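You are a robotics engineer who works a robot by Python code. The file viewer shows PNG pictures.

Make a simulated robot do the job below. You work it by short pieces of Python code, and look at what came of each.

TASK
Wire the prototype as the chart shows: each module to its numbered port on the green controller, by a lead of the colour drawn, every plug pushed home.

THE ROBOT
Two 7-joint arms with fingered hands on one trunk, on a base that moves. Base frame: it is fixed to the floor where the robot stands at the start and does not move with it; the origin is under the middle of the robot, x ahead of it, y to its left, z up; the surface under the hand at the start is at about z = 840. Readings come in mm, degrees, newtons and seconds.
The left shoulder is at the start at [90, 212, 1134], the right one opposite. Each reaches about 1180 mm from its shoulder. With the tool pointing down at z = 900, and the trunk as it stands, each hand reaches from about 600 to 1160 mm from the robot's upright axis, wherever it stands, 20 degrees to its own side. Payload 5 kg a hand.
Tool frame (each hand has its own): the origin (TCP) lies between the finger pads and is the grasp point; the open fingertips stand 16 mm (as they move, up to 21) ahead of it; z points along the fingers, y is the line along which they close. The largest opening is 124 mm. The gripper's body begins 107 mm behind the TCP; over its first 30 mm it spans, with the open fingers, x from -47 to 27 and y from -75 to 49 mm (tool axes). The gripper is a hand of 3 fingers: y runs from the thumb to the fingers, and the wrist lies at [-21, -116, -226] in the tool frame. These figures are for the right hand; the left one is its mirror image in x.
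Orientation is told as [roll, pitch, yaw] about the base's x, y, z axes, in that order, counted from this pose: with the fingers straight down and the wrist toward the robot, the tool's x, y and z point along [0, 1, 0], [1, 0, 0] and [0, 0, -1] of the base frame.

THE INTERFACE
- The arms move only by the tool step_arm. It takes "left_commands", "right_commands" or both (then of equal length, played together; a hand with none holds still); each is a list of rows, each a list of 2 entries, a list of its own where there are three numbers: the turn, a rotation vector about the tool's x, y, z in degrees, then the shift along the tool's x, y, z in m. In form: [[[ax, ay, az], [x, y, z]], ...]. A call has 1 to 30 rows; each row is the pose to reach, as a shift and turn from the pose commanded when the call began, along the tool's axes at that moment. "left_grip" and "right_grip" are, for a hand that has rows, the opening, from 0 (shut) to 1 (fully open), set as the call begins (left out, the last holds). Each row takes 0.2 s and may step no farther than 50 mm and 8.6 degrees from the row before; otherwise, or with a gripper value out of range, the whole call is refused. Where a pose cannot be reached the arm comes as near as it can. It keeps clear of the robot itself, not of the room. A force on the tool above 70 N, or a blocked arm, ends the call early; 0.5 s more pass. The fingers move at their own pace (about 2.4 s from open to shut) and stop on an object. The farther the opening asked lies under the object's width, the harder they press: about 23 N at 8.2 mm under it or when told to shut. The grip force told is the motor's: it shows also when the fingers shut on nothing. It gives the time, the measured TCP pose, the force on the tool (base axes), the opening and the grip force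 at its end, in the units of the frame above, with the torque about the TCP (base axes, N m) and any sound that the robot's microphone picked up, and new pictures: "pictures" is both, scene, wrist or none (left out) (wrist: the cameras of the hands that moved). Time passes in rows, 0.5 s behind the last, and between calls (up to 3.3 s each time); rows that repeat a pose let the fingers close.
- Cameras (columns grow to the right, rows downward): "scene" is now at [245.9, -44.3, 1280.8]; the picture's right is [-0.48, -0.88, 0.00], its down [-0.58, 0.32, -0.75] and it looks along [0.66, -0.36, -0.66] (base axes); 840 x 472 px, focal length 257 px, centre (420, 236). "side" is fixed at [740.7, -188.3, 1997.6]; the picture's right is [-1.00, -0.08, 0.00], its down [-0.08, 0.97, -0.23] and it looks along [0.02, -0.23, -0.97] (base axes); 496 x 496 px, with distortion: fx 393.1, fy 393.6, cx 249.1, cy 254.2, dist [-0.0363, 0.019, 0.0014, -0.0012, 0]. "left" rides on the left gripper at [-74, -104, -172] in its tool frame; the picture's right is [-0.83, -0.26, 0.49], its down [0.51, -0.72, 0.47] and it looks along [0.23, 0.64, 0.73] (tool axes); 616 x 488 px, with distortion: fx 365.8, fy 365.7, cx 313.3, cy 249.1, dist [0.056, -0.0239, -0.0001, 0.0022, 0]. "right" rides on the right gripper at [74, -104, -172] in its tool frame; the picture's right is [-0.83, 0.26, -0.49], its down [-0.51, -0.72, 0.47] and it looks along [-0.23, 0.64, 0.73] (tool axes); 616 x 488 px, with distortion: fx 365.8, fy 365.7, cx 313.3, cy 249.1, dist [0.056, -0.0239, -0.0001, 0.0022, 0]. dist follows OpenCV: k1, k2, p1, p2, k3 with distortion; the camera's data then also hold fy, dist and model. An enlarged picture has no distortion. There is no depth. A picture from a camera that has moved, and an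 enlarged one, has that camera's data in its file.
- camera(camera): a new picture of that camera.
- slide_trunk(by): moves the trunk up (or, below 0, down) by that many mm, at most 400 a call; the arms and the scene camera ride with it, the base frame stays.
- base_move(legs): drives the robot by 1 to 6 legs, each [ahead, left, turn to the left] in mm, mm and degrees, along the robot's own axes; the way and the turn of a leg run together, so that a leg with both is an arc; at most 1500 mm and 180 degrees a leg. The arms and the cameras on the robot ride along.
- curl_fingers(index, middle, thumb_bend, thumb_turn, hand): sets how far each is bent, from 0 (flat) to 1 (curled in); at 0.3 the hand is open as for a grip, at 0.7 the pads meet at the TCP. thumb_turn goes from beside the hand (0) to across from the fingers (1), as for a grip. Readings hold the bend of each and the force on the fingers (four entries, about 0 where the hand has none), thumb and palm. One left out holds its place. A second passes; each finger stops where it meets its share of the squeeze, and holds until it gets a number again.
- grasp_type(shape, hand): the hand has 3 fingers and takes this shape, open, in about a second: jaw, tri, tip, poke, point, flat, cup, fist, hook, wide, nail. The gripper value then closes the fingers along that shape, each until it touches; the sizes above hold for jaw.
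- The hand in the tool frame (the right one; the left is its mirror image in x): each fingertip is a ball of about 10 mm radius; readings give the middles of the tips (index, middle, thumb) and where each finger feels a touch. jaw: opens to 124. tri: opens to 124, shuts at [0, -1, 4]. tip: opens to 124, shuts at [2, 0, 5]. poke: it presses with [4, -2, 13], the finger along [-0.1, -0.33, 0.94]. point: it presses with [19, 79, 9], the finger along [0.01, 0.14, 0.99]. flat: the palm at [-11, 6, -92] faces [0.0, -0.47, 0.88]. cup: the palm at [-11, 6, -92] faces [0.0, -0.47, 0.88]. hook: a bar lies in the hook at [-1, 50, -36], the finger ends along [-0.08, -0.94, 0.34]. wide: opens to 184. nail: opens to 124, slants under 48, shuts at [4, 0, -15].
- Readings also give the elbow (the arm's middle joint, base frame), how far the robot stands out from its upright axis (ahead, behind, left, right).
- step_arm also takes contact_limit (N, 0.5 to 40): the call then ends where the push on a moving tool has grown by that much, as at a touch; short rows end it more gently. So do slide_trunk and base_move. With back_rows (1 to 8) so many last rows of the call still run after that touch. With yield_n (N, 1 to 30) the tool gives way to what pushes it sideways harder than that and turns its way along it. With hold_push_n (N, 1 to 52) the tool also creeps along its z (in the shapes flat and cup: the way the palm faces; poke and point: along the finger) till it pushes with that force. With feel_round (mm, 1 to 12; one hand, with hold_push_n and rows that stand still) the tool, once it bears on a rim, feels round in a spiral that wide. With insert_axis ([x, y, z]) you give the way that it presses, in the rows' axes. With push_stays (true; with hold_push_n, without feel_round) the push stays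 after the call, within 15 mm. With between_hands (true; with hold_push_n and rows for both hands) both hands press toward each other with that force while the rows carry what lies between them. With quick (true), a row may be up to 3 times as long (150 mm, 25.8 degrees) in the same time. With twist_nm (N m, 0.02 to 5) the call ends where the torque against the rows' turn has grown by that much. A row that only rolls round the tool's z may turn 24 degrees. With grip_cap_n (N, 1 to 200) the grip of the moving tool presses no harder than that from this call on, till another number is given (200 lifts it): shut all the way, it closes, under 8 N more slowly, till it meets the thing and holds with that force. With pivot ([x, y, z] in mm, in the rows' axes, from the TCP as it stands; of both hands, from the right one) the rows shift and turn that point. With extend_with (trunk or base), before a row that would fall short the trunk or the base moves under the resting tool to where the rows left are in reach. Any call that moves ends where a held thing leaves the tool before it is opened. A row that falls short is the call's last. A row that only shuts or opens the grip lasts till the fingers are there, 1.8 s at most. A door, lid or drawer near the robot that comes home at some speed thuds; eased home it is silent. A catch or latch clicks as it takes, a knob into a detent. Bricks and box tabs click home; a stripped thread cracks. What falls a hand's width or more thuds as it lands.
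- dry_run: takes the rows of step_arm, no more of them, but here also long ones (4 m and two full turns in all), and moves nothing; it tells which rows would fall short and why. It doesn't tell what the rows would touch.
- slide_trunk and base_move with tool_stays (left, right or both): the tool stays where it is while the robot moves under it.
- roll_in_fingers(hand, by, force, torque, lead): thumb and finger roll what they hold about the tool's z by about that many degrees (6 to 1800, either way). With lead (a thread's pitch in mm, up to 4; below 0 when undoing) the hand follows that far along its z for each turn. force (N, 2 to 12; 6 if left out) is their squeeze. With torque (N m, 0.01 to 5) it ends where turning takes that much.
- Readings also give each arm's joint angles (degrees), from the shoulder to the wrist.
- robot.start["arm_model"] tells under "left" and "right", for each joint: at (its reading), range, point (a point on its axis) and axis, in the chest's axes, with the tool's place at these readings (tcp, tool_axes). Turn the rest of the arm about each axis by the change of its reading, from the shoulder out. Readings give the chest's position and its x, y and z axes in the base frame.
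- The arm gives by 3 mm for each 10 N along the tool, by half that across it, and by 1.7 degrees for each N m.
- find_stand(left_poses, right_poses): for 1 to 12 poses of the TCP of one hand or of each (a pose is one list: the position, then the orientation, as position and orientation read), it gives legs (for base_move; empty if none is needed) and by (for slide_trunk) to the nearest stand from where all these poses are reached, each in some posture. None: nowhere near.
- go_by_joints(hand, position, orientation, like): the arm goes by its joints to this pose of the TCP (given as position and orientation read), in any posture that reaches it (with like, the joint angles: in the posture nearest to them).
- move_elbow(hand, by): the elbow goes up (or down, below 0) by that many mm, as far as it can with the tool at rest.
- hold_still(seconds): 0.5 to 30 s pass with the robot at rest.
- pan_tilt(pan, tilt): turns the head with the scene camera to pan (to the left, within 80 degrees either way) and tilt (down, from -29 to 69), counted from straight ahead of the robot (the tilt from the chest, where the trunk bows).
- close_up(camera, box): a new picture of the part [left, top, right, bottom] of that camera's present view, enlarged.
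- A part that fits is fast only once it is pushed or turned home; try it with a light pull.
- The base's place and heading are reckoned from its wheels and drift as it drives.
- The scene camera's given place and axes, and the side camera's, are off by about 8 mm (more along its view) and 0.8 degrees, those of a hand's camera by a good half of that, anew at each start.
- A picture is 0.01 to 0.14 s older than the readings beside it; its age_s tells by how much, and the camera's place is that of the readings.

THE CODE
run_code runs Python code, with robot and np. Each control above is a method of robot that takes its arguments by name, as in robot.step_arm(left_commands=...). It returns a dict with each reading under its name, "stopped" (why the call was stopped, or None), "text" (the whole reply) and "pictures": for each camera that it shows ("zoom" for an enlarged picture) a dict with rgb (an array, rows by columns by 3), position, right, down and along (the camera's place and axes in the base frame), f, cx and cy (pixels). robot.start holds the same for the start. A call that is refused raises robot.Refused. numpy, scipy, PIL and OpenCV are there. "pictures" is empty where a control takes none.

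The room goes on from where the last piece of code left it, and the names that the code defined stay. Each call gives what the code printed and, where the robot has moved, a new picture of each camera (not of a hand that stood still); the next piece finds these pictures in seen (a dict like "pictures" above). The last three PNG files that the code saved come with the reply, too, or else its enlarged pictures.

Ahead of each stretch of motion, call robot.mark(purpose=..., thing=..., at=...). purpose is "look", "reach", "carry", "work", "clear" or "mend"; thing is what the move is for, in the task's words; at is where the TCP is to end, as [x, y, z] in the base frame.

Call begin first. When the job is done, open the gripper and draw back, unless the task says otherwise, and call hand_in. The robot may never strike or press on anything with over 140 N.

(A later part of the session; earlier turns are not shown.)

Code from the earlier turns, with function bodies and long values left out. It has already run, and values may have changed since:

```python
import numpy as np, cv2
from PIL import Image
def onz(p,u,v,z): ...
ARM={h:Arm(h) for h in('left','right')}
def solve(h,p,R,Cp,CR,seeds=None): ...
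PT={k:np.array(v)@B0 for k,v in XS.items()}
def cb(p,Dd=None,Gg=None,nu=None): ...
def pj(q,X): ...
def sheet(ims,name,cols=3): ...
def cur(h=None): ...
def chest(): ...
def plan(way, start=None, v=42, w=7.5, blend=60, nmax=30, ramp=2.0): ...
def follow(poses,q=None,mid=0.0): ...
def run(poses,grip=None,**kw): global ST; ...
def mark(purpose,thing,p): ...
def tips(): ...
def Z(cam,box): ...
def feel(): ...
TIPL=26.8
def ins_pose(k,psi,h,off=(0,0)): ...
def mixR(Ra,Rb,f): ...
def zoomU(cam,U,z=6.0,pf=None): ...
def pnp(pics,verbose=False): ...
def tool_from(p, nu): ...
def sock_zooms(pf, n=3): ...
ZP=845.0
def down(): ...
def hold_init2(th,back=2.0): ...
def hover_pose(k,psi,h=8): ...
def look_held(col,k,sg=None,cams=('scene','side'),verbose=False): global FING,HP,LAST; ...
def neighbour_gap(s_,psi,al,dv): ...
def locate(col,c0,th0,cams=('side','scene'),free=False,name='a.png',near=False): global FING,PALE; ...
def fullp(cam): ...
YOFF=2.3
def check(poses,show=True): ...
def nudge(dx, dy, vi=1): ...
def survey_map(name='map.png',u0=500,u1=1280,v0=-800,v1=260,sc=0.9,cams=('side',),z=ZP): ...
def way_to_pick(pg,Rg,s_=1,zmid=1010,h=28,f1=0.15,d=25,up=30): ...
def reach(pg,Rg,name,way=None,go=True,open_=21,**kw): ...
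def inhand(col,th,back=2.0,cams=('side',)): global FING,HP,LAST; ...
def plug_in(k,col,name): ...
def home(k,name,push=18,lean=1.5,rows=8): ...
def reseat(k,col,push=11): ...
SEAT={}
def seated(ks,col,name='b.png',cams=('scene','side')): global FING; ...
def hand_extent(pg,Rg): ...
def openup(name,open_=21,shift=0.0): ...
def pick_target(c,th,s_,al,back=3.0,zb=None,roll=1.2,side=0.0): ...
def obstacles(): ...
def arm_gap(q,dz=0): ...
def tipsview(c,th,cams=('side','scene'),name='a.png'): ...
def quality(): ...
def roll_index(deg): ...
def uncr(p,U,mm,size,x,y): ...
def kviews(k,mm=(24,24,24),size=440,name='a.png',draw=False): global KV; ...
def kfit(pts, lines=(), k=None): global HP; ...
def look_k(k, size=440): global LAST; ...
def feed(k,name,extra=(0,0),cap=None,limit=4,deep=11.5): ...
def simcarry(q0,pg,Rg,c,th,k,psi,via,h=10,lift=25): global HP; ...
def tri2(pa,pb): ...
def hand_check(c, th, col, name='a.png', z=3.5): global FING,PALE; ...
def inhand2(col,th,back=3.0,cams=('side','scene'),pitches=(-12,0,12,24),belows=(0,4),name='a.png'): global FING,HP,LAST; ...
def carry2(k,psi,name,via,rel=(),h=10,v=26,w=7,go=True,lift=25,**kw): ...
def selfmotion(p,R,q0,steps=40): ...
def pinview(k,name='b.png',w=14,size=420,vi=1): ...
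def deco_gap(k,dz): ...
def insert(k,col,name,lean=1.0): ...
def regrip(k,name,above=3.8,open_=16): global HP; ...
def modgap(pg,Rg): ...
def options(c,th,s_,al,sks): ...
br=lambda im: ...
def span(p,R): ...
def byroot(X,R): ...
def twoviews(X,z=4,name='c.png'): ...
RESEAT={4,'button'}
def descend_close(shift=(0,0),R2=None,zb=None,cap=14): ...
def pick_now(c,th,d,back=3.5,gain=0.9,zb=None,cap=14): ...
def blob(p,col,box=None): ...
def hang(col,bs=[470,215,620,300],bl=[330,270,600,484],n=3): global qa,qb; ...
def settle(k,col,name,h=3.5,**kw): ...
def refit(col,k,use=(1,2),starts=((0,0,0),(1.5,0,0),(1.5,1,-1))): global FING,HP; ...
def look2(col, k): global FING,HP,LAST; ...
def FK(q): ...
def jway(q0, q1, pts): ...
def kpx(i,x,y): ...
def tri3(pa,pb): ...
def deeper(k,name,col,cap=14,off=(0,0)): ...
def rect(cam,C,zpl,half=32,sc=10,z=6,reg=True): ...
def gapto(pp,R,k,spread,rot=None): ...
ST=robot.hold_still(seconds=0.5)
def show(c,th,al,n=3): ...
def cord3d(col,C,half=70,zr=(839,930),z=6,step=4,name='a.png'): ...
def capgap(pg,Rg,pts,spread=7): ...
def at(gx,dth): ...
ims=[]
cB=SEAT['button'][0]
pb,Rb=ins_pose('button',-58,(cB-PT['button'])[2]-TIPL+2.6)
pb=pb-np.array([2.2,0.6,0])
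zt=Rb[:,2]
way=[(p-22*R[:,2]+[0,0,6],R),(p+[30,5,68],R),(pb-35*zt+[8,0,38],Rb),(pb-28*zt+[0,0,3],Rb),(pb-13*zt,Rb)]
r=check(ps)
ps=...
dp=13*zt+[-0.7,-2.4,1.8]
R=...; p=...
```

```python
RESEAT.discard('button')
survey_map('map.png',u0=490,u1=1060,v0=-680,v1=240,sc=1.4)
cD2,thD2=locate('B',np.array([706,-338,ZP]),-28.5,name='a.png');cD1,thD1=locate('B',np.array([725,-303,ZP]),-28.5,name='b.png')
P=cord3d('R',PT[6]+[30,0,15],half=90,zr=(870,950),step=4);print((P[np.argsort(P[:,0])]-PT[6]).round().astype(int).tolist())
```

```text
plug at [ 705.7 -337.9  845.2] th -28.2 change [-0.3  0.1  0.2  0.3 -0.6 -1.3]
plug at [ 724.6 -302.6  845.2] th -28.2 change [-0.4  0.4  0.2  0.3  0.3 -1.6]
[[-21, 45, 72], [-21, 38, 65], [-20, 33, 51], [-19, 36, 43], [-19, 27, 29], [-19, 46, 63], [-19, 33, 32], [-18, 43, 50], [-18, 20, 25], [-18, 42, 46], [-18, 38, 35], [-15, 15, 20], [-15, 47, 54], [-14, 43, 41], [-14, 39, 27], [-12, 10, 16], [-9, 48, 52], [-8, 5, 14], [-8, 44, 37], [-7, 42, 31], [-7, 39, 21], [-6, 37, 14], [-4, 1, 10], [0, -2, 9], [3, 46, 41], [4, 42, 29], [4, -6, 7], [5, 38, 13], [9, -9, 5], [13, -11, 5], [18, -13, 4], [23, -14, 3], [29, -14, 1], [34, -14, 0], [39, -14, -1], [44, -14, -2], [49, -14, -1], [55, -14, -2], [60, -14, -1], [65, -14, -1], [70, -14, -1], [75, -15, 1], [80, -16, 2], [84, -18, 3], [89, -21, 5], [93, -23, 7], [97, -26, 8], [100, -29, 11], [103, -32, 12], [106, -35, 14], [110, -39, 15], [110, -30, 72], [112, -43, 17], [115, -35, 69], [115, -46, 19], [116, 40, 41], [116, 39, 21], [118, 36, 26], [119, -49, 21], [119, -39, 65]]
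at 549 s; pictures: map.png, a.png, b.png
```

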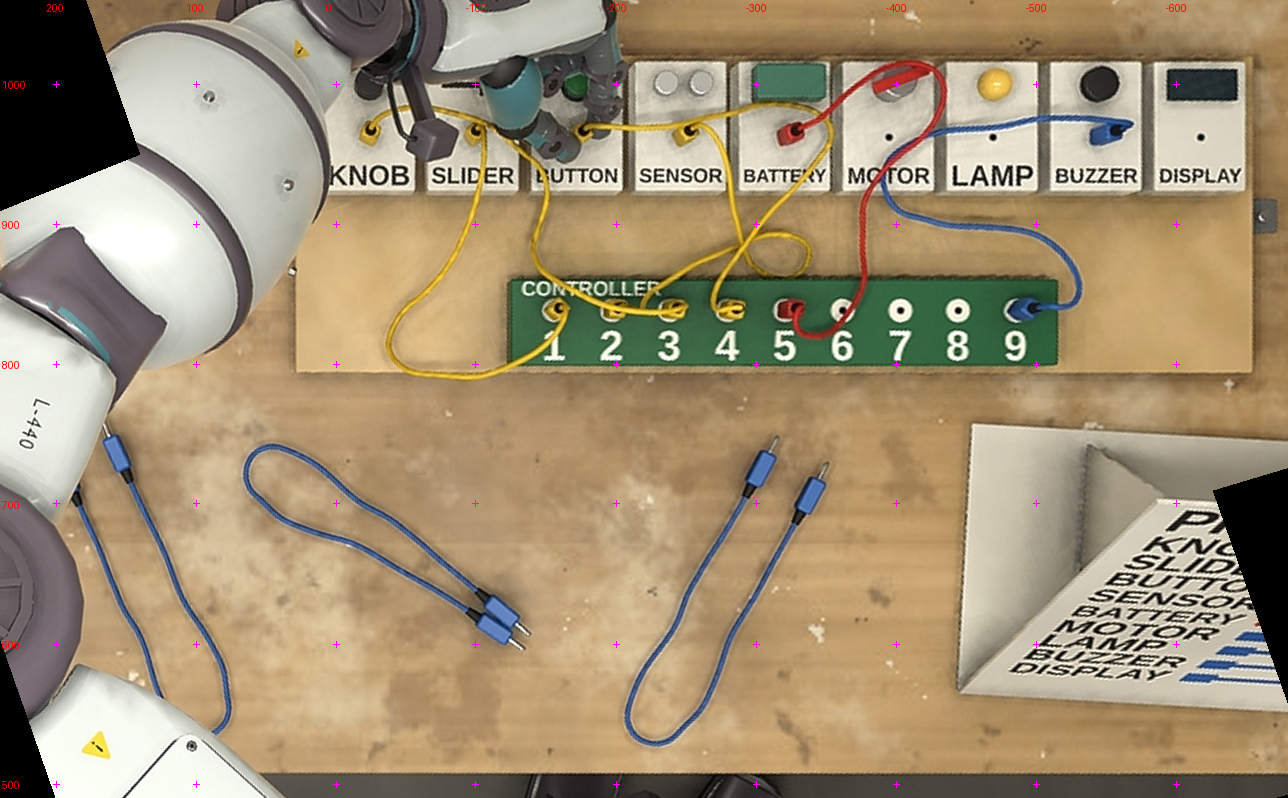

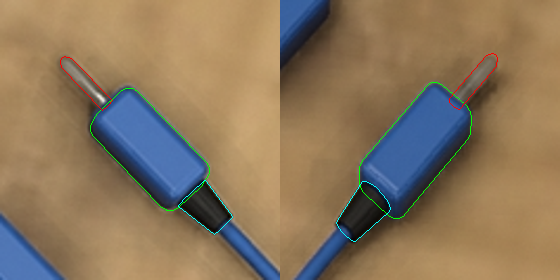

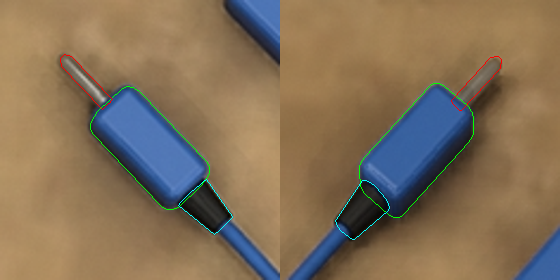

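```python
options(cD2,thD2,1,57,[0,10,20])
pg,Rg=pick_target(cD2,thD2,1,57,back=3.5,roll=0.5)
p,R=cur();zt=R[:,2]
def wayD(p): return [(p-22*zt+[0,0,4],R),(p+[22,14,75],R),([880,-215,1010],mixR(R,Rg,0.3)),([750,-300,975],mixR(R,Rg,0.75)),(pg+[0,0,62],Rg),(pg+[0,0,28],Rg)]
ps=plan(wayD(p),v=34,w=7.5,blend=36,ramp=2.5);r=check(ps);o=follow(ps);print([arm_gap(a[4])[0] for a in o]);print([modgap(*a) for a in ps]);print([np.degrees(a[4]).round().astype(int).tolist() for a in o[::4]])
```

```text
0 module gap 103 cam [ 582. -158.  880.] [(12, [75.0, 18.0, 588.0], [-26, 16, 13, 132, -104, 53, 52], [193.0, 36.0, 977.0], 186)]
10 module gap 111 cam [ 553. -181.  880.] [(10, [71.0, 18.0, 596.0], [-28, 12, 11, 134, -115, 45, 60], [160.0, 12.0, 979.0], 217)]
20 module gap 119 cam [ 528. -210.  880.] [(8, [61.0, 18.0, 604.0], [-30, 6, 9, 136, -127, 40, 67], [125.0, -29.0, 979.0], 243)]
20 rows; model ok False margin 0 arm clr(chart,table,wall) [214. 125. 227.] hand clr [ 65.  17. 225.] end q [  77.   84. -110.  135. -164.    8.  172.] elbow [ 618.  207. 1316.]
dry: every row is in reach
[111, 131, 164, 186, 195, 207, 223, 238, 229, 221, 216, 213, 213, 216, 221, 213, 207, 199, 182, 176]
[15, 25, 54, 79, 90, 101, 110, 107, 97, 92, 90, 90, 95, 104, 106, 109, 112, 112, 106, 105]
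[[99, 78, -124, 86, -23, 42, 129], [110, 87, -123, 99, -39, 41, 136], [111, 96, -122, 121, -63, 27, 131], [105, 98, -128, 136, -106, 9, 139], [109, 91, -140, 139, -164, 6, 172]]
at 549 s; pictures: scene, side
```

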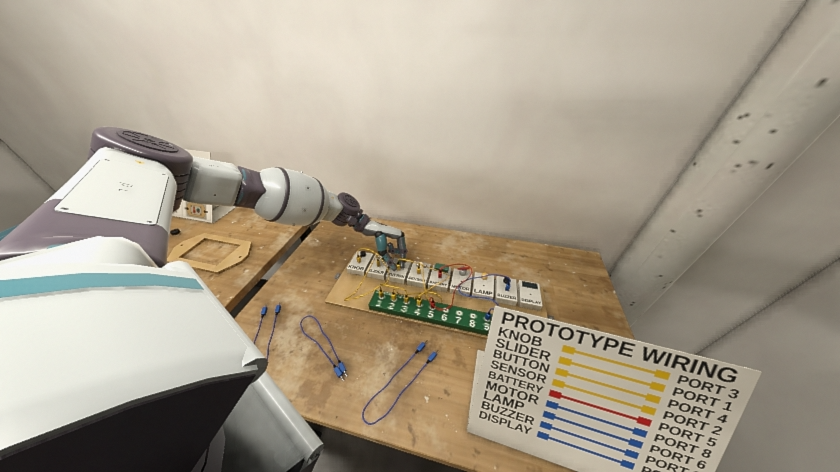

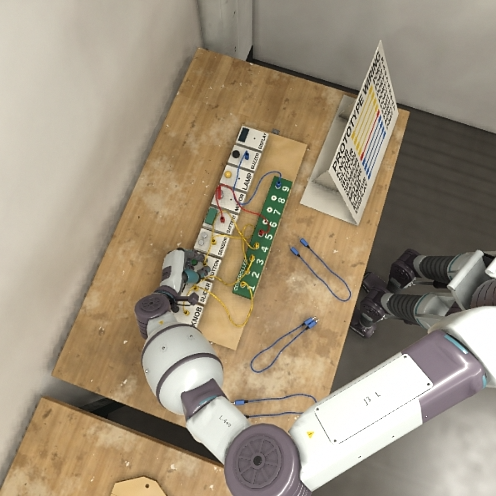

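```python
Cp,CR=chest();A=ARM['left']
q,ok=A.ik(CR.T@(pg-Cp),CR.T@Rg,np.radians([60,70,-90,135,-20,20,10]),it=80,mid=0.0);print(ok,np.degrees(q).round())
for o_ in selfmotion(pg,Rg,q)[::3]: print(np.degrees(o_[1]).round().astype(int).tolist(),o_[2].round(),round(o_[3]),o_[4])
def wayD(p): return [(p-22*zt+[0,0,4],R),(p+[22,10,75],mixR(R,Rg,0.05)),([925,-215,1010],mixR(R,Rg,0.5)),([790,-295,985],mixR(R,Rg,0.92)),(pg+[0,0,62],Rg),(pg+[0,0,28],Rg)]
ps=plan(wayD(p),v=34,w=7.5,blend=36,ramp=2.5);r=check(ps);o=follow(ps);print([arm_gap(a[4])[0] for a in o]);print([modgap(*a) for a in ps]);print([np.degrees(a[4]).round().astype(int).tolist() for a in o[::3]]);print(r['text'])
```

```text
True [-24.  65. -17. 131.  10.  -2. -40.]
[-24, 66, -18, 131, 3, -2, -33] [ 456.  234. 1172.] 13 185
[-24, 66, -18, 131, 4, -2, -33] [ 456.  234. 1172.] 13 185
[-24, 66, -18, 131, 4, -2, -34] [ 456.  234. 1171.] 13 185
[-24, 66, -18, 131, 5, -2, -34] [ 456.  234. 1171.] 13 185
[-24, 66, -18, 131, 5, -2, -35] [ 456.  234. 1171.] 13 185
[-24, 66, -18, 131, 6, -2, -35] [ 456.  234. 1171.] 13 185
[-24, 66, -18, 131, 6, -2, -36] [ 455.  234. 1171.] 13 185
[-24, 66, -18, 131, 7, -2, -36] [ 455.  234. 1171.] 13 185
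[-24, 66, -18, 131, 7, -2, -37] [ 455.  234. 1171.] 13 185
[-24, 66, -18, 131, 8, -2, -37] [ 455.  234. 1171.] 13 185
[-24, 66, -18, 131, 8, -2, -38] [ 455.  234. 1171.] 13 185
[-24, 66, -17, 131, 9, -2, -38] [ 455.  234. 1171.] 13 185
[-24, 65, -17, 131, 9, -2, -39] [ 455.  234. 1171.] 13 185
[-24, 65, -17, 131, 10, -2, -39] [ 455.  234. 1170.] 13 185
[-24, 65, -17, 131, 10, -2, -40] [ 454.  234. 1170.] 13 185
[-24, 65, -17, 131, 11, -2, -40] [ 454.  234. 1170.] 13 185
[-24, 65, -17, 131, 11, -2, -41] [ 454.  234. 1170.] 13 185
[-24, 65, -17, 131, 12, -2, -41] [ 454.  234. 1170.] 13 185
[-24, 65, -17, 131, 12, -2, -41] [ 454.  234. 1170.] 13 185
[-24, 65, -17, 131, 12, -2, -42] [ 454.  234. 1170.] 13 185
[-24, 65, -17, 131, 13, -2, -42] [ 454.  234. 1170.] 13 185
[-24, 65, -17, 131, 13, -2, -42] [ 454.  234. 1170.] 13 185
[-24, 65, -17, 131, 13, -2, -43] [ 454.  234. 1170.] 13 185
[-24, 65, -17, 131, 14, -2, -43] [ 453.  234. 1170.] 13 185
[-24, 65, -17, 131, 14, -2, -44] [ 453.  234. 1170.] 13 185
[-24, 65, -17, 131, 14, -2, -44] [ 453.  234. 1170.] 13 185
[-24, 65, -17, 131, 15, -2, -44] [ 453.  234. 1170.] 13 185
22 rows; model ok True margin 0 arm clr(chart,table,wall) [246. 119. 232.] hand clr [ 65.  17. 228.] end q [  93.   78. -147.  135.  -77.  -32.   62.] elbow [ 657.  179. 1314.]
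dry: every row is in reach
[111, 130, 164, 187, 193, 199, 206, 213, 221, 228, 227, 215, 206, 200, 197, 197, 195, 196, 202, 206, 197, 195]
[15, 25, 54, 76, 83, 87, 90, 95, 101, 108, 111, 98, 90, 83, 81, 85, 86, 93, 105, 112, 106, 105]
[[99, 78, -124, 86, -23, 42, 129], [108, 83, -123, 91, -33, 44, 132], [110, 88, -121, 103, -43, 35, 121], [110, 92, -121, 113, -51, 27, 108], [108, 96, -124, 126, -59, 14, 92], [111, 97, -137, 135, -65, 1, 70], [100, 87, -144, 138, -73, -20, 61], [93, 78, -147, 135, -77, -32, 62]]
every row is in reach
left fingertips at the last pose, as now bent (base frame): [[581.0, -523.0, 870.0], [554.0, -472.0, 926.0], [599.0, -505.0, 872.0]]
at 549 s; pictures: scene, side
```

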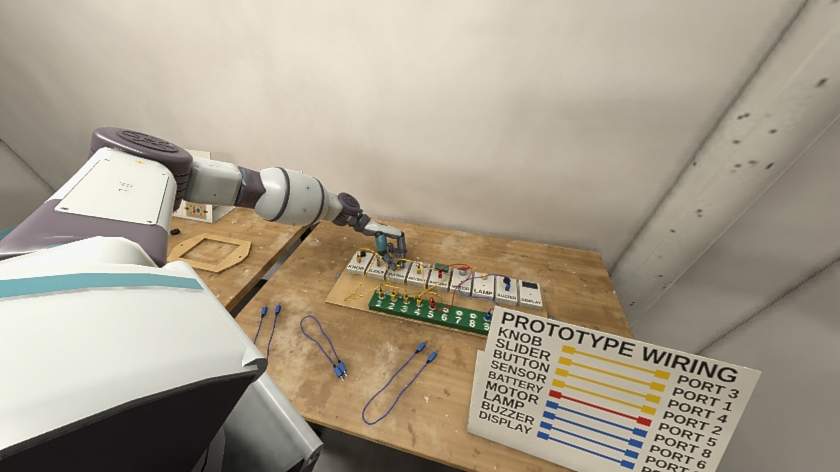

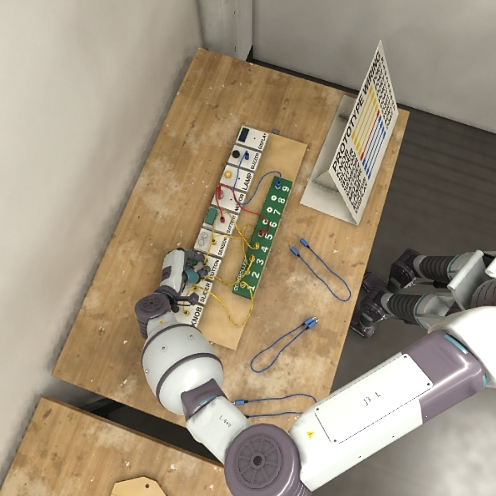

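```python
openup('let go of the button plug',21)
p,R=cur();ps=plan(wayD(p),v=34,w=7.5,blend=36,ramp=2.5);r=check(ps)
if 'every row is in reach' in r['text']:
    mark('reach','plug of a blue lead',pg);run(ps)
    tipsview(cD2,thD2,name='b.png');d=hand_check(cD2,thD2,'B')
```

```text
t 550.3 stop:  | tcp [ 956.  -164.1  897.4] F [0.1 0.8 0.6] w 23.1 gf 0.1 | q [99, 78, -124, 86, -22, 41, 128] elbow [ 665.  172. 1335.]
22 rows; model ok True margin 0 arm clr(chart,table,wall) [246. 119. 231.] hand clr [ 65.  18. 228.] end q [  93.   78. -147.  135.  -77.  -32.   62.] elbow [ 658.  179. 1313.]
dry: every row is in reach
t 555.4 stop:  | tcp [ 696.2 -337.6  885.1] F [-0.7 -0.6  0.4] w 22.1 gf 0.1 | q [82, 80, -134, 135, -77, -29, 60] elbow [ 638.  193. 1302.]
by reading (along, across, up) [-3.5 -1.1 36.5]
pinch from plug centre (along, across, up) [-3.9 -4.  34.9] | view shift [-0.7 -1.1  1.2] | by reading [-3.5 -1.1 36.5]
at 555 s; pictures: scene, left, side, b.png, a.png
```

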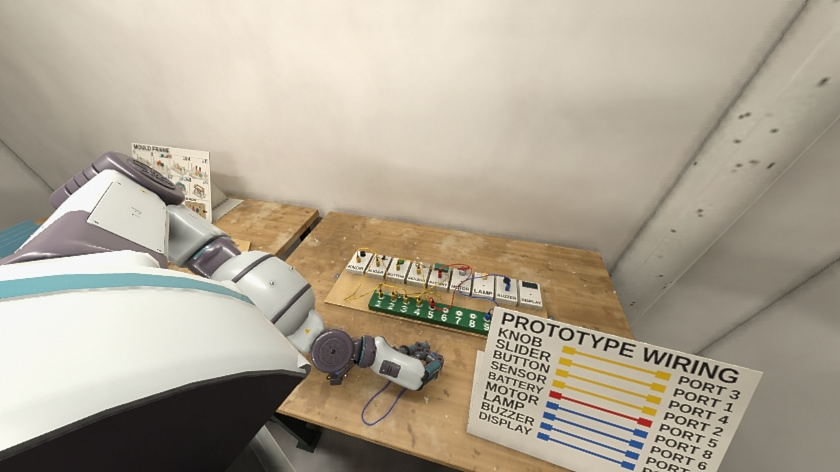

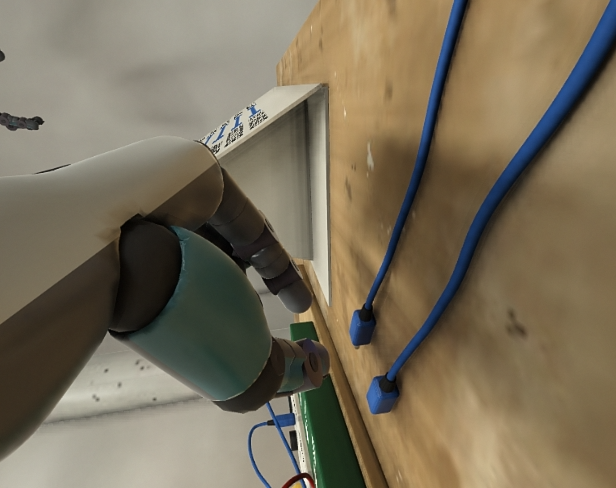

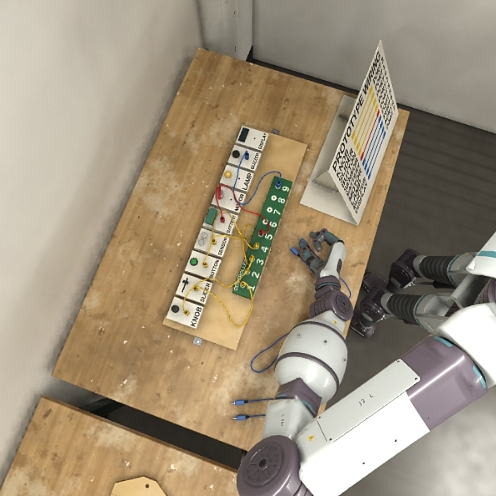

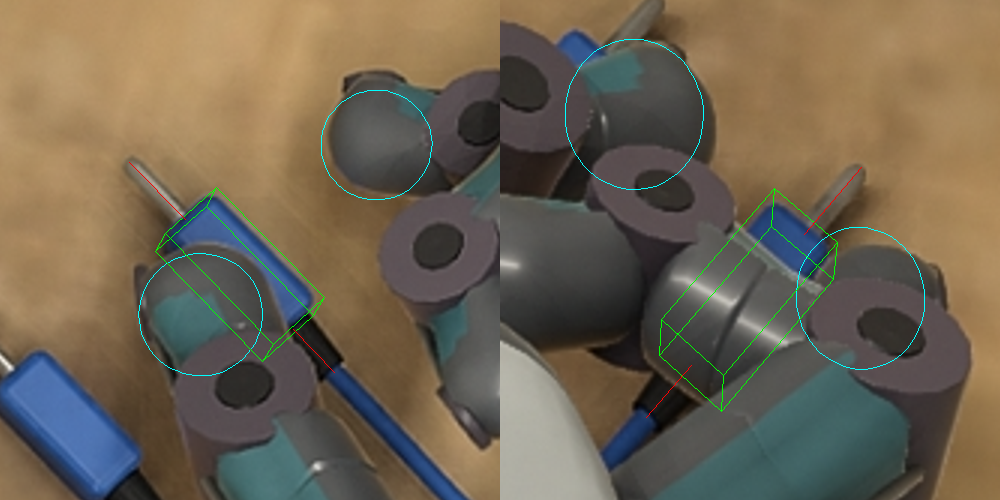

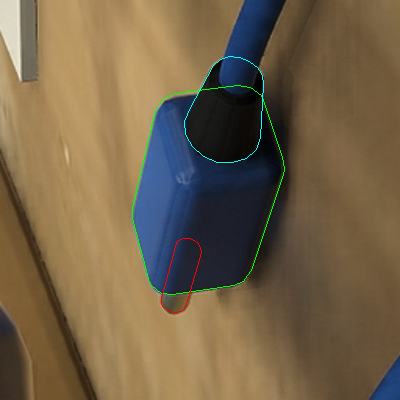

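```python
ok=pick_now(cD2,thD2,np.array([-3.5,-3.3,35]),back=5.3,cap=14)
```

```text
t 558.2 stop: stopped in row 11 (left hand): the force on the tool changed by as much as  | tcp [ 695.9 -335.7  853. ] F [ 0.8 -0.7  4.4] w 20.6 gf 0.0 | q [67, 79, -121, 131, -81, -29, 63] elbow [ 634.  187. 1278.]
tips [[-2.4, 19.3, 4.9], [11.8, -4.2, -57.2], [1.2, -21.2, 3.6]] z [np.float64(849.8), np.float64(850.4)] forces [0.0, 0.1, 0.0, 0.0, 3.3, 0.0] touch [None, None, [-3.9, -25.3, 16.0]]
t 560.0 stop:  | tcp [ 695.6 -335.8  853.2] F [ 0.1 -0.6  3.9] w 6.6 gf 13.2 | q [67, 79, -121, 131, -82, -29, 63] elbow [ 635.  190. 1280.]
tips [[-3.0, 13.4, 4.8], [12.1, -4.8, -67.7], [0.7, -13.3, 2.7]] z [np.float64(849.2), np.float64(851.2)] forces [16.8, 0.1, 0.0, 0.0, 12.5, 0.0] touch [[-3.3, 7.9, 8.7], None, [0.0, -5.8, 4.2]]
held True
touches below the pinch line [3.2 0.2] pinch height 850.2
at 560 s; pictures: scene, left, side, a.png
```

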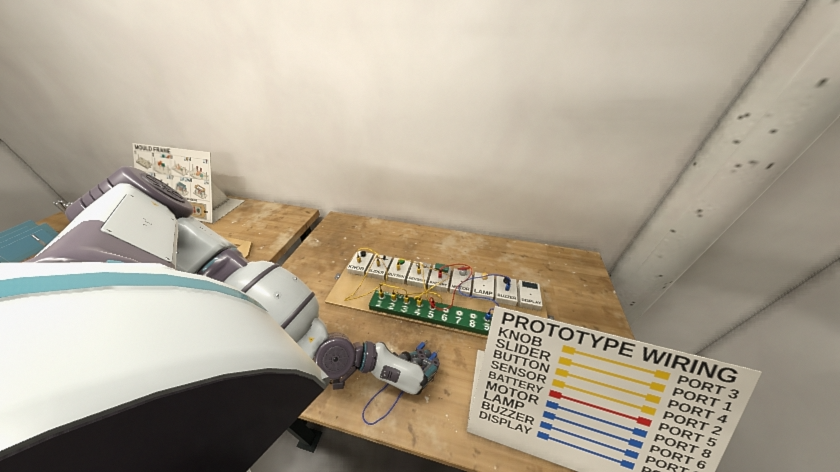

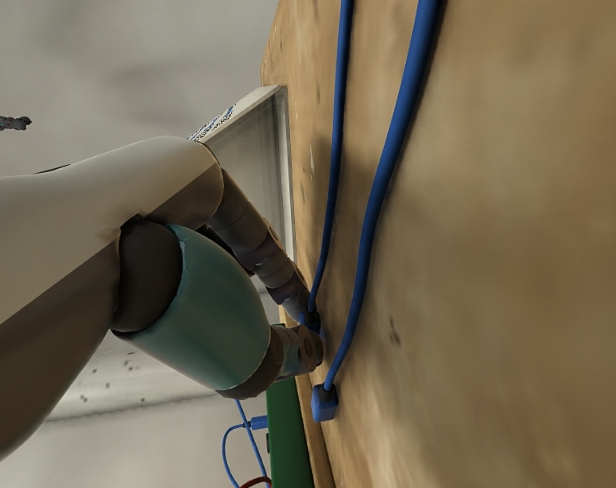

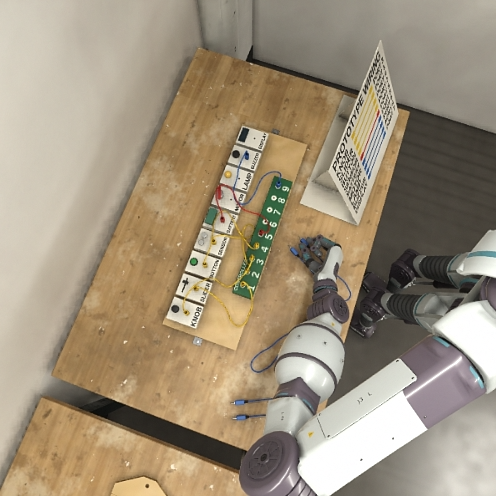

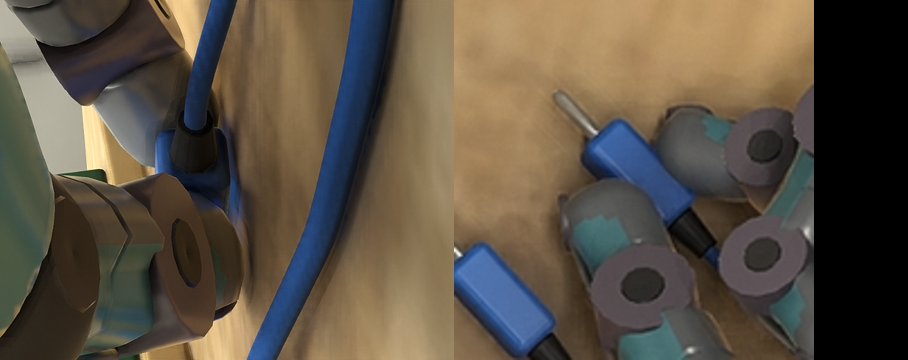

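```python
HP=hold_init2(thD2,4.0)
via=[([735,-345,920],0.22),([785,-372,950],0.62),([822,-408,950],0.92)]
if carry2(8,-68,'blue plug to port 8',via,h=11,go=False,lift=22) is False:
    p,R=cur();pi,Ri=hover_pose(8,-68,11);ps=plan([(p+[0,0,22],R)]+[(np.array(a,float),mixR(R,Ri,f)) for a,f in via]+[(pi,Ri)],v=26,w=7,blend=40,ramp=3);o=follow(ps)
    print([np.degrees(a[4]).round().astype(int).tolist() for a in o[::3]],[modgap(*a) for a in ps]);print(neighbour_gap(1,-68,57,-40))
```

```text
19 rows; model ok True margin 2 arm clr(chart,table,wall) [191.  92. 330.] hand clr [ 71.  18. 330.] end q [ 102.   63. -125.  107.  135.  -21.  -23.] elbow [ 753.   80. 1346.]
dry: every row is in reach
arm gap 133
[[67, 79, -121, 131, -81, -29, 63], [74, 83, -118, 136, -60, -20, 59], [91, 83, -123, 136, -11, -13, 39], [115, 77, -141, 131, 30, -10, 27], [121, 70, -145, 124, 88, -8, -4], [110, 67, -132, 114, 125, -18, -20], [102, 63, -125, 107, 135, -21, -23]] [104, 105, 98, 92, 88, 86, 82, 77, 73, 69, 68, 66, 64, 64, 66, 67, 58, 55, 54]
12.3308380383369
at 560 s; pictures: scene, side
```

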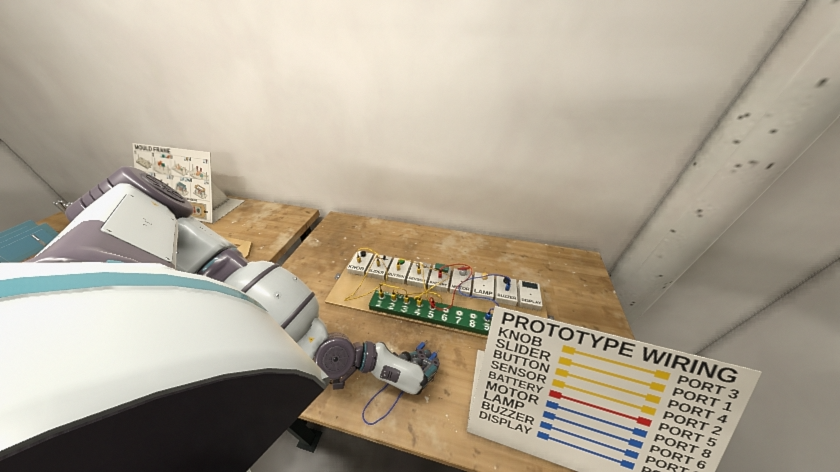

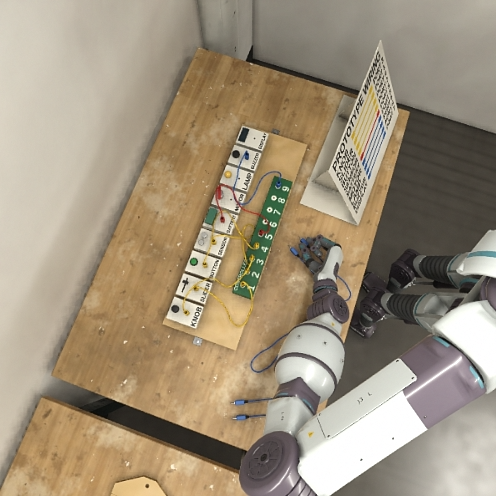

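```python
if carry2(8,-68,'blue plug to port 8',via,h=11,go=True,lift=22):
    tip=look_held('B',8);pinview(8,name='c.png');twoviews(PT[8]+[-60,50,0],z=3,name='b.png')
```

```text
19 rows; model ok True margin 2 arm clr(chart,table,wall) [191.  92. 330.] hand clr [ 71.  18. 330.] end q [ 102.   63. -125.  107.  135.  -21.  -23.] elbow [ 753.   80. 1346.]
dry: every row is in reach
arm gap 133
t 564.3 stop:  | tcp [ 841.6 -427.7  919.9] F [-0.1 -0.5 -0.4] w 5.2 gf 6.5 | q [95, 64, -116, 107, 126, -24, -16] elbow [ 742.   89. 1323.]
tips [[-3.2, 11.5, 5.6], [11.3, -3.0, -70.9], [0.6, -14.6, 4.3]] z [np.float64(916.8), np.float64(916.1)] forces [6.1, 0.0, 0.0, 0.1, 6.1, 0.0] touch [[-2.2, 4.8, 4.7], None, [-0.9, -7.2, 4.2]]
fit change [ 2.9 -1.4  0.8 -0.8  0.8 -0.5] | tip-socket [1.11 1.12 7.25] | tilt u,v deg [0.6 1.1] | rel pinch [5.9 2.6 3.9] | vis-read [2.  1.1 0.5]
px per mm 15.1
at 564 s; pictures: scene, left, side, a.png, c.png, b.png
```

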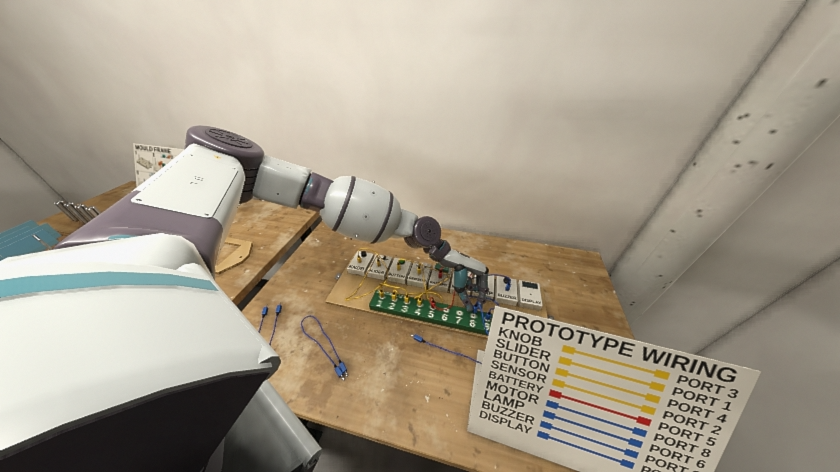

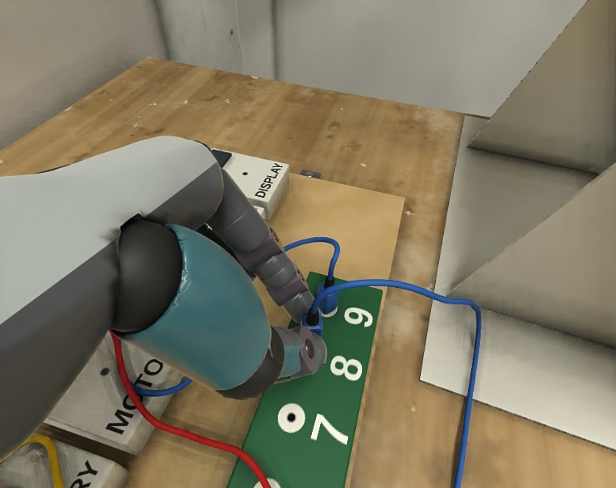

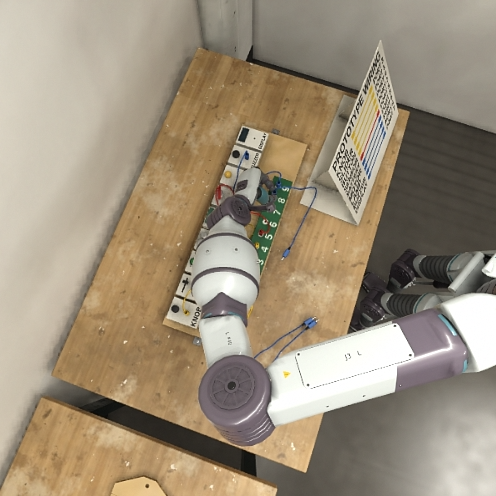

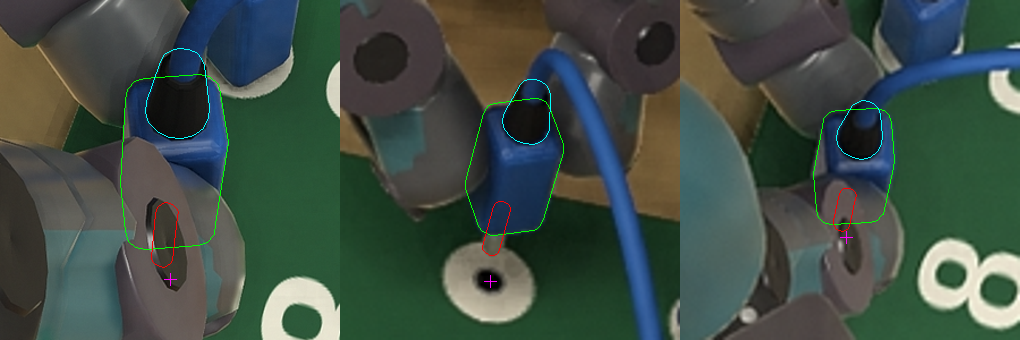

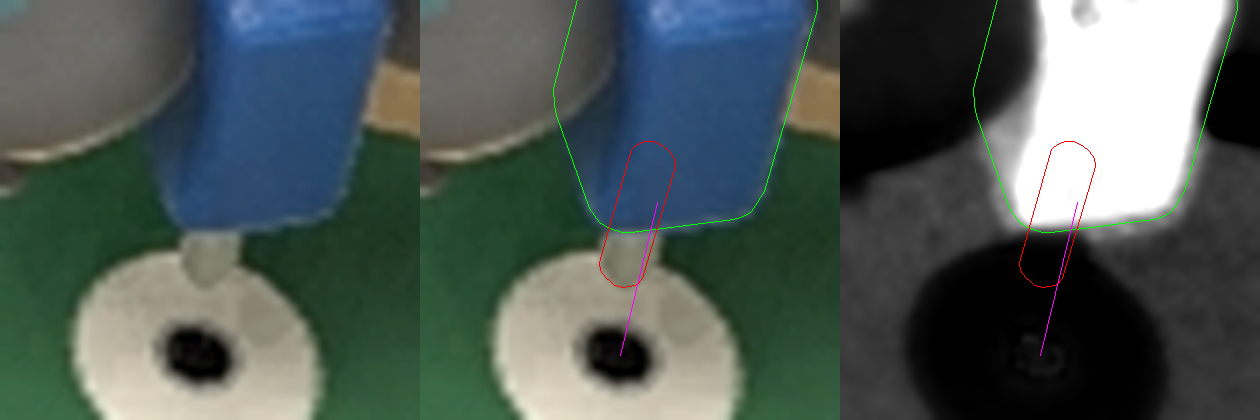

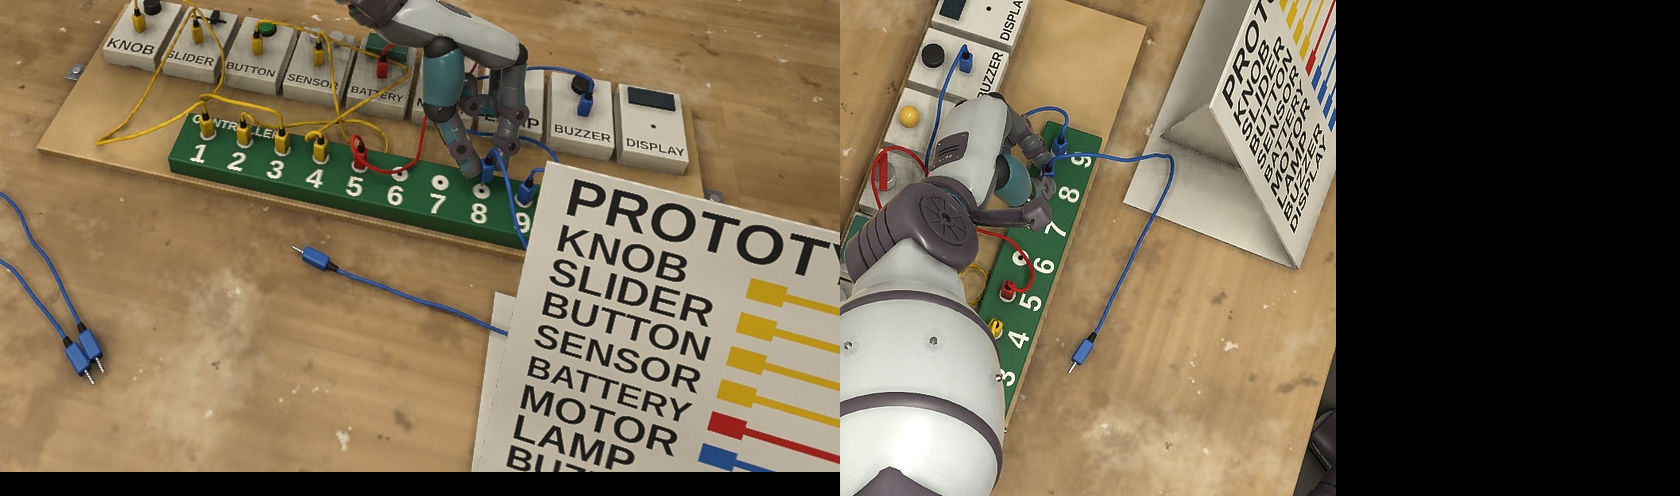

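```python
a=cb(fullp('side'));c0=onz(a,286,254,ZP);print(c0)
cD1,thD1=locate('B',c0,85,name='a.png')
options(cD1,thD1,1,57,[-30,-25,-15,0,15])
```

```text
[ 746.41 -285.87  845.  ]
plug at [ 747.1 -288.1  844.6] th 75.5 change [ 0.7 -2.2 -0.4 -9.5 -1.3 -0.6]
-30 module gap 35 cam [ 536. -354.  880.] [(11, [66.0, 18.0, 518.0], [-5, 38, -38, 133, -48, -81, 15], [405.0, 90.0, 982.0], 254)]
-25 module gap 31 cam [ 543. -372.  880.] [(12, [56.0, 18.0, 513.0], [-4, 34, -37, 132, -49, -85, 14], [393.0, 66.0, 964.0], 251)]
-15 module gap 22 cam [ 560. -405.  880.] [(15, [19.0, 18.0, 503.0], [-8, 19, -28, 129, -56, -83, 7], [315.0, -18.0, 921.0], 244)]
0 module gap 11 cam [ 596. -449.  880.] [(20, [-12.0, 18.0, 490.0], [-2, 13, -28, 124, -61, -95, 9], [332.0, -81.0, 899.0], 205)]
15 module gap 1 cam [ 643. -482.  880.] [(15, [-45.0, -24.0, 479.0], [-2, -8, -14, 118, -76, -89, 6], [264.0, -233.0, 895.0], 161)]
at 564 s; pictures: a.png
```

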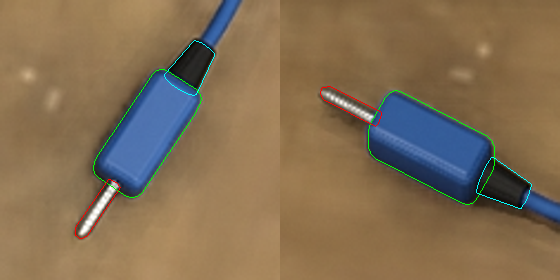

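```python
p,R=cur()
for sk in(-25,-18):
    pg,Rg=pick_target(cD1,thD1+sk,1,57,back=5,roll=0.5)
    way=[(p+[15,6,50],R),([815,-350,1000],mixR(R,Rg,0.3)),([765,-300,965],mixR(R,Rg,0.8)),(pg+[0,0,55],Rg),(pg,Rg)]
    ps=plan(way,v=34,w=7.5,blend=36,ramp=2.5);r=check(ps);o=follow(ps);print([np.degrees(a[4]).round().astype(int).tolist() for a in o[::3]],min(modgap(*a) for a in ps))
```

```text
18 rows; model ok False margin 0 arm clr(chart,table,wall) [ 30. 107. 321.] hand clr [ 55.  17. 321.] end q [ 108.    8. -147.  132.   31. -115.  124.] elbow [ 817. -345. 1391.]
dry: left hand would fall short: row 11, 12, 13, 14, 15, 16 (row 11: joint 4 at its end (1 is at the shoulder); short by 12.0 mm and 6.0 degrees; another posture of the arm reaches the last pose; with extend_with the robot looks for a place from which the rows are in reach)
[[95, 65, -116, 107, 126, -24, -16], [114, 69, -130, 117, 101, -24, 9], [123, 74, -136, 134, 51, -41, 48], [116, 68, -136, 143, 23, -67, 67], [105, 49, -141, 143, 10, -99, 81], [95, 34, -147, 135, 9, -115, 90]] 32
18 rows; model ok False margin 0 arm clr(chart,table,wall) [ 39. 101. 321.] hand clr [ 29.  17. 321.] end q [  94.   28. -147.  130.   21. -115.  100.] elbow [ 834. -182. 1282.]
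dry: left hand would fall short: row 11, 12, 13, 14, 15 (row 11: joint 4 at its end (1 is at the shoulder); short by 9.0 mm and 5.0 degrees; another posture of the arm reaches the last pose; with extend_with the robot looks for a place from which the rows are in reach)
[[95, 65, -116, 107, 126, -24, -16], [115, 69, -130, 117, 99, -25, 11], [124, 73, -137, 134, 51, -42, 52], [117, 65, -137, 143, 26, -70, 72], [107, 46, -140, 143, 18, -102, 86], [97, 28, -147, 133, 23, -115, 99]] 26
at 564 s; pictures: scene, side
```

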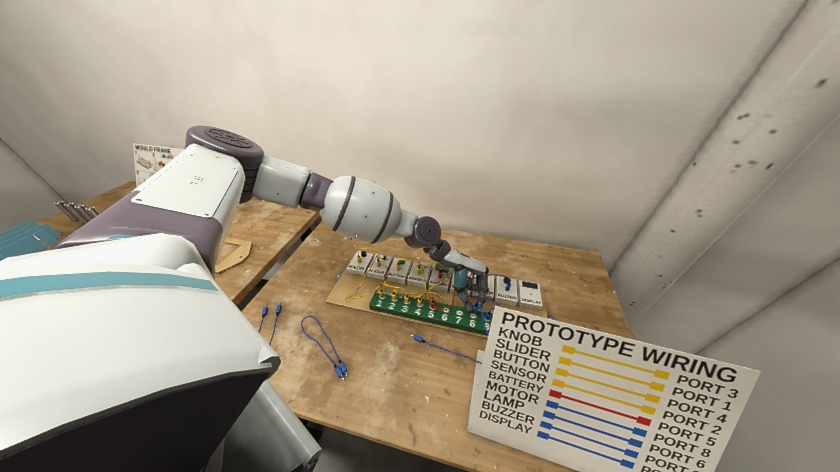

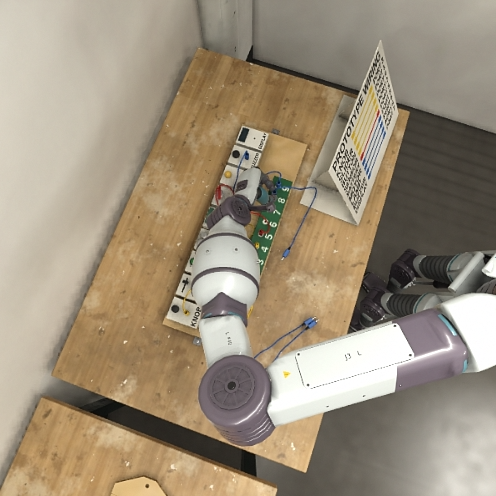

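```python
Cp,CR=chest()
for sk in(-40,-32,-25):
    pg,Rg=pick_target(cD1,thD1+sk,1,57,back=5,roll=0.5);q=solve('left',pg,Rg,Cp,CR)[0][1];print('skew',sk)
    sm=selfmotion(pg,Rg,q,steps=60);last=None
    for o_ in sm:
        if last is None or np.abs(o_[1]-last).max()>np.radians(18): print('  ',np.degrees(o_[1]).round().astype(int).tolist(),o_[2].round(),round(o_[3]),o_[4],round(o_[5]));last=o_[1]
```

```text
skew -40
   [85, 41, -147, 135, 162, 112, -105] [ 805.  -66. 1236.] 0 200 122
   [70, 53, -127, 135, 151, 106, -122] [ 744.   31. 1184.] 9 208 122
   [54, 58, -109, 135, 146, 100, -131] [ 689.   80. 1148.] 9 218 122
   [36, 59, -89, 135, 141, 94, -139] [ 630.  113. 1115.] 9 230 122
   [18, 57, -69, 135, 138, 87, -147] [ 565.  134. 1082.] 9 240 122
   [2, 52, -50, 135, 135, 79, -156] [ 485.  141. 1046.] 9 254 122
   [-12, 40, -31, 135, 133, 67, -168] [ 371.  120. 1004.] 4 260 122
skew -32
   [75, 46, -132, 133, -17, -115, 67] [ 775.  -25. 1191.] 0 195 95
   [59, 53, -113, 133, -27, -110, 54] [ 717.   39. 1144.] 5 202 95
   [43, 55, -95, 133, -33, -105, 45] [ 659.   77. 1106.] 10 219 95
   [26, 54, -75, 133, -39, -98, 36] [ 593.  102. 1069.] 11 231 95
   [10, 50, -57, 133, -43, -91, 27] [ 515.  113. 1031.] 11 244 95
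   [-6, 39, -37, 133, -48, -79, 15] [399.  98. 987.] 11 256 95
   [-18, 20, -20, 133, -50, -61, -1] [250.  18. 950.] 11 256 95
   [-23, 1, -9, 133, -47, -45, -18] [147. -97. 946.] 11 256 95
   [-24, -14, -1, 133, -38, -34, -36] [  99. -205.  962.] 9 256 95
skew -25
   [55, 51, -105, 132, -24, -115, 53] [ 706.   30. 1119.] 0 193 72
   [37, 52, -85, 132, -33, -109, 42] [ 637.   67. 1073.] 6 216 72
   [19, 49, -65, 132, -40, -101, 31] [ 555.   86. 1028.] 12 231 72
   [3, 41, -46, 132, -47, -92, 21] [456.  83. 985.] 12 248 72
   [-11, 25, -27, 132, -53, -75, 7] [311.  29. 943.] 12 253 72
   [-19, 6, -15, 132, -55, -58, -7] [192. -73. 932.] 12 253 72
   [-22, -12, -4, 132, -52, -41, -23] [ 115. -202.  952.] 11 253 72
at 564 s; pictures: none, as the robot has not moved
```

```python
tip=look_held('B',8);nudge(0.3,0.2);settle(8,'B','blue plug to port 8',h=3.2)
```

```text
fit change [-0.   0.  -0.   0.2  0.1  0.3] | tip-socket [1.26 1.   7.26] | tilt u,v deg [0.9 0.9] | rel pinch [5.9 2.6 3.9] | vis-read [2.  1.1 0.5]
tip moved by [-0.04 -0.31  0.  ] tilt [0.8 0.6]
t 565.3 stop:  | tcp [ 839.6 -427.6  916.1] F [-0.4  0.3  1.1] w 5.2 gf 6.5 | q [93, 64, -115, 106, 128, -24, -18] elbow [ 744.   89. 1320.]
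fit change [-0.1  0.1  0.  -0.3 -0.   0. ] | tip-socket [-0.86  1.64  2.83] | tilt u,v deg [-0.1  0.5] | rel pinch [5.9 2.7 3.9] | vis-read [ 2.5  1.9 -0.4]
px per mm 15.1
at 565 s; pictures: scene, left, side, a.png, b.png
```

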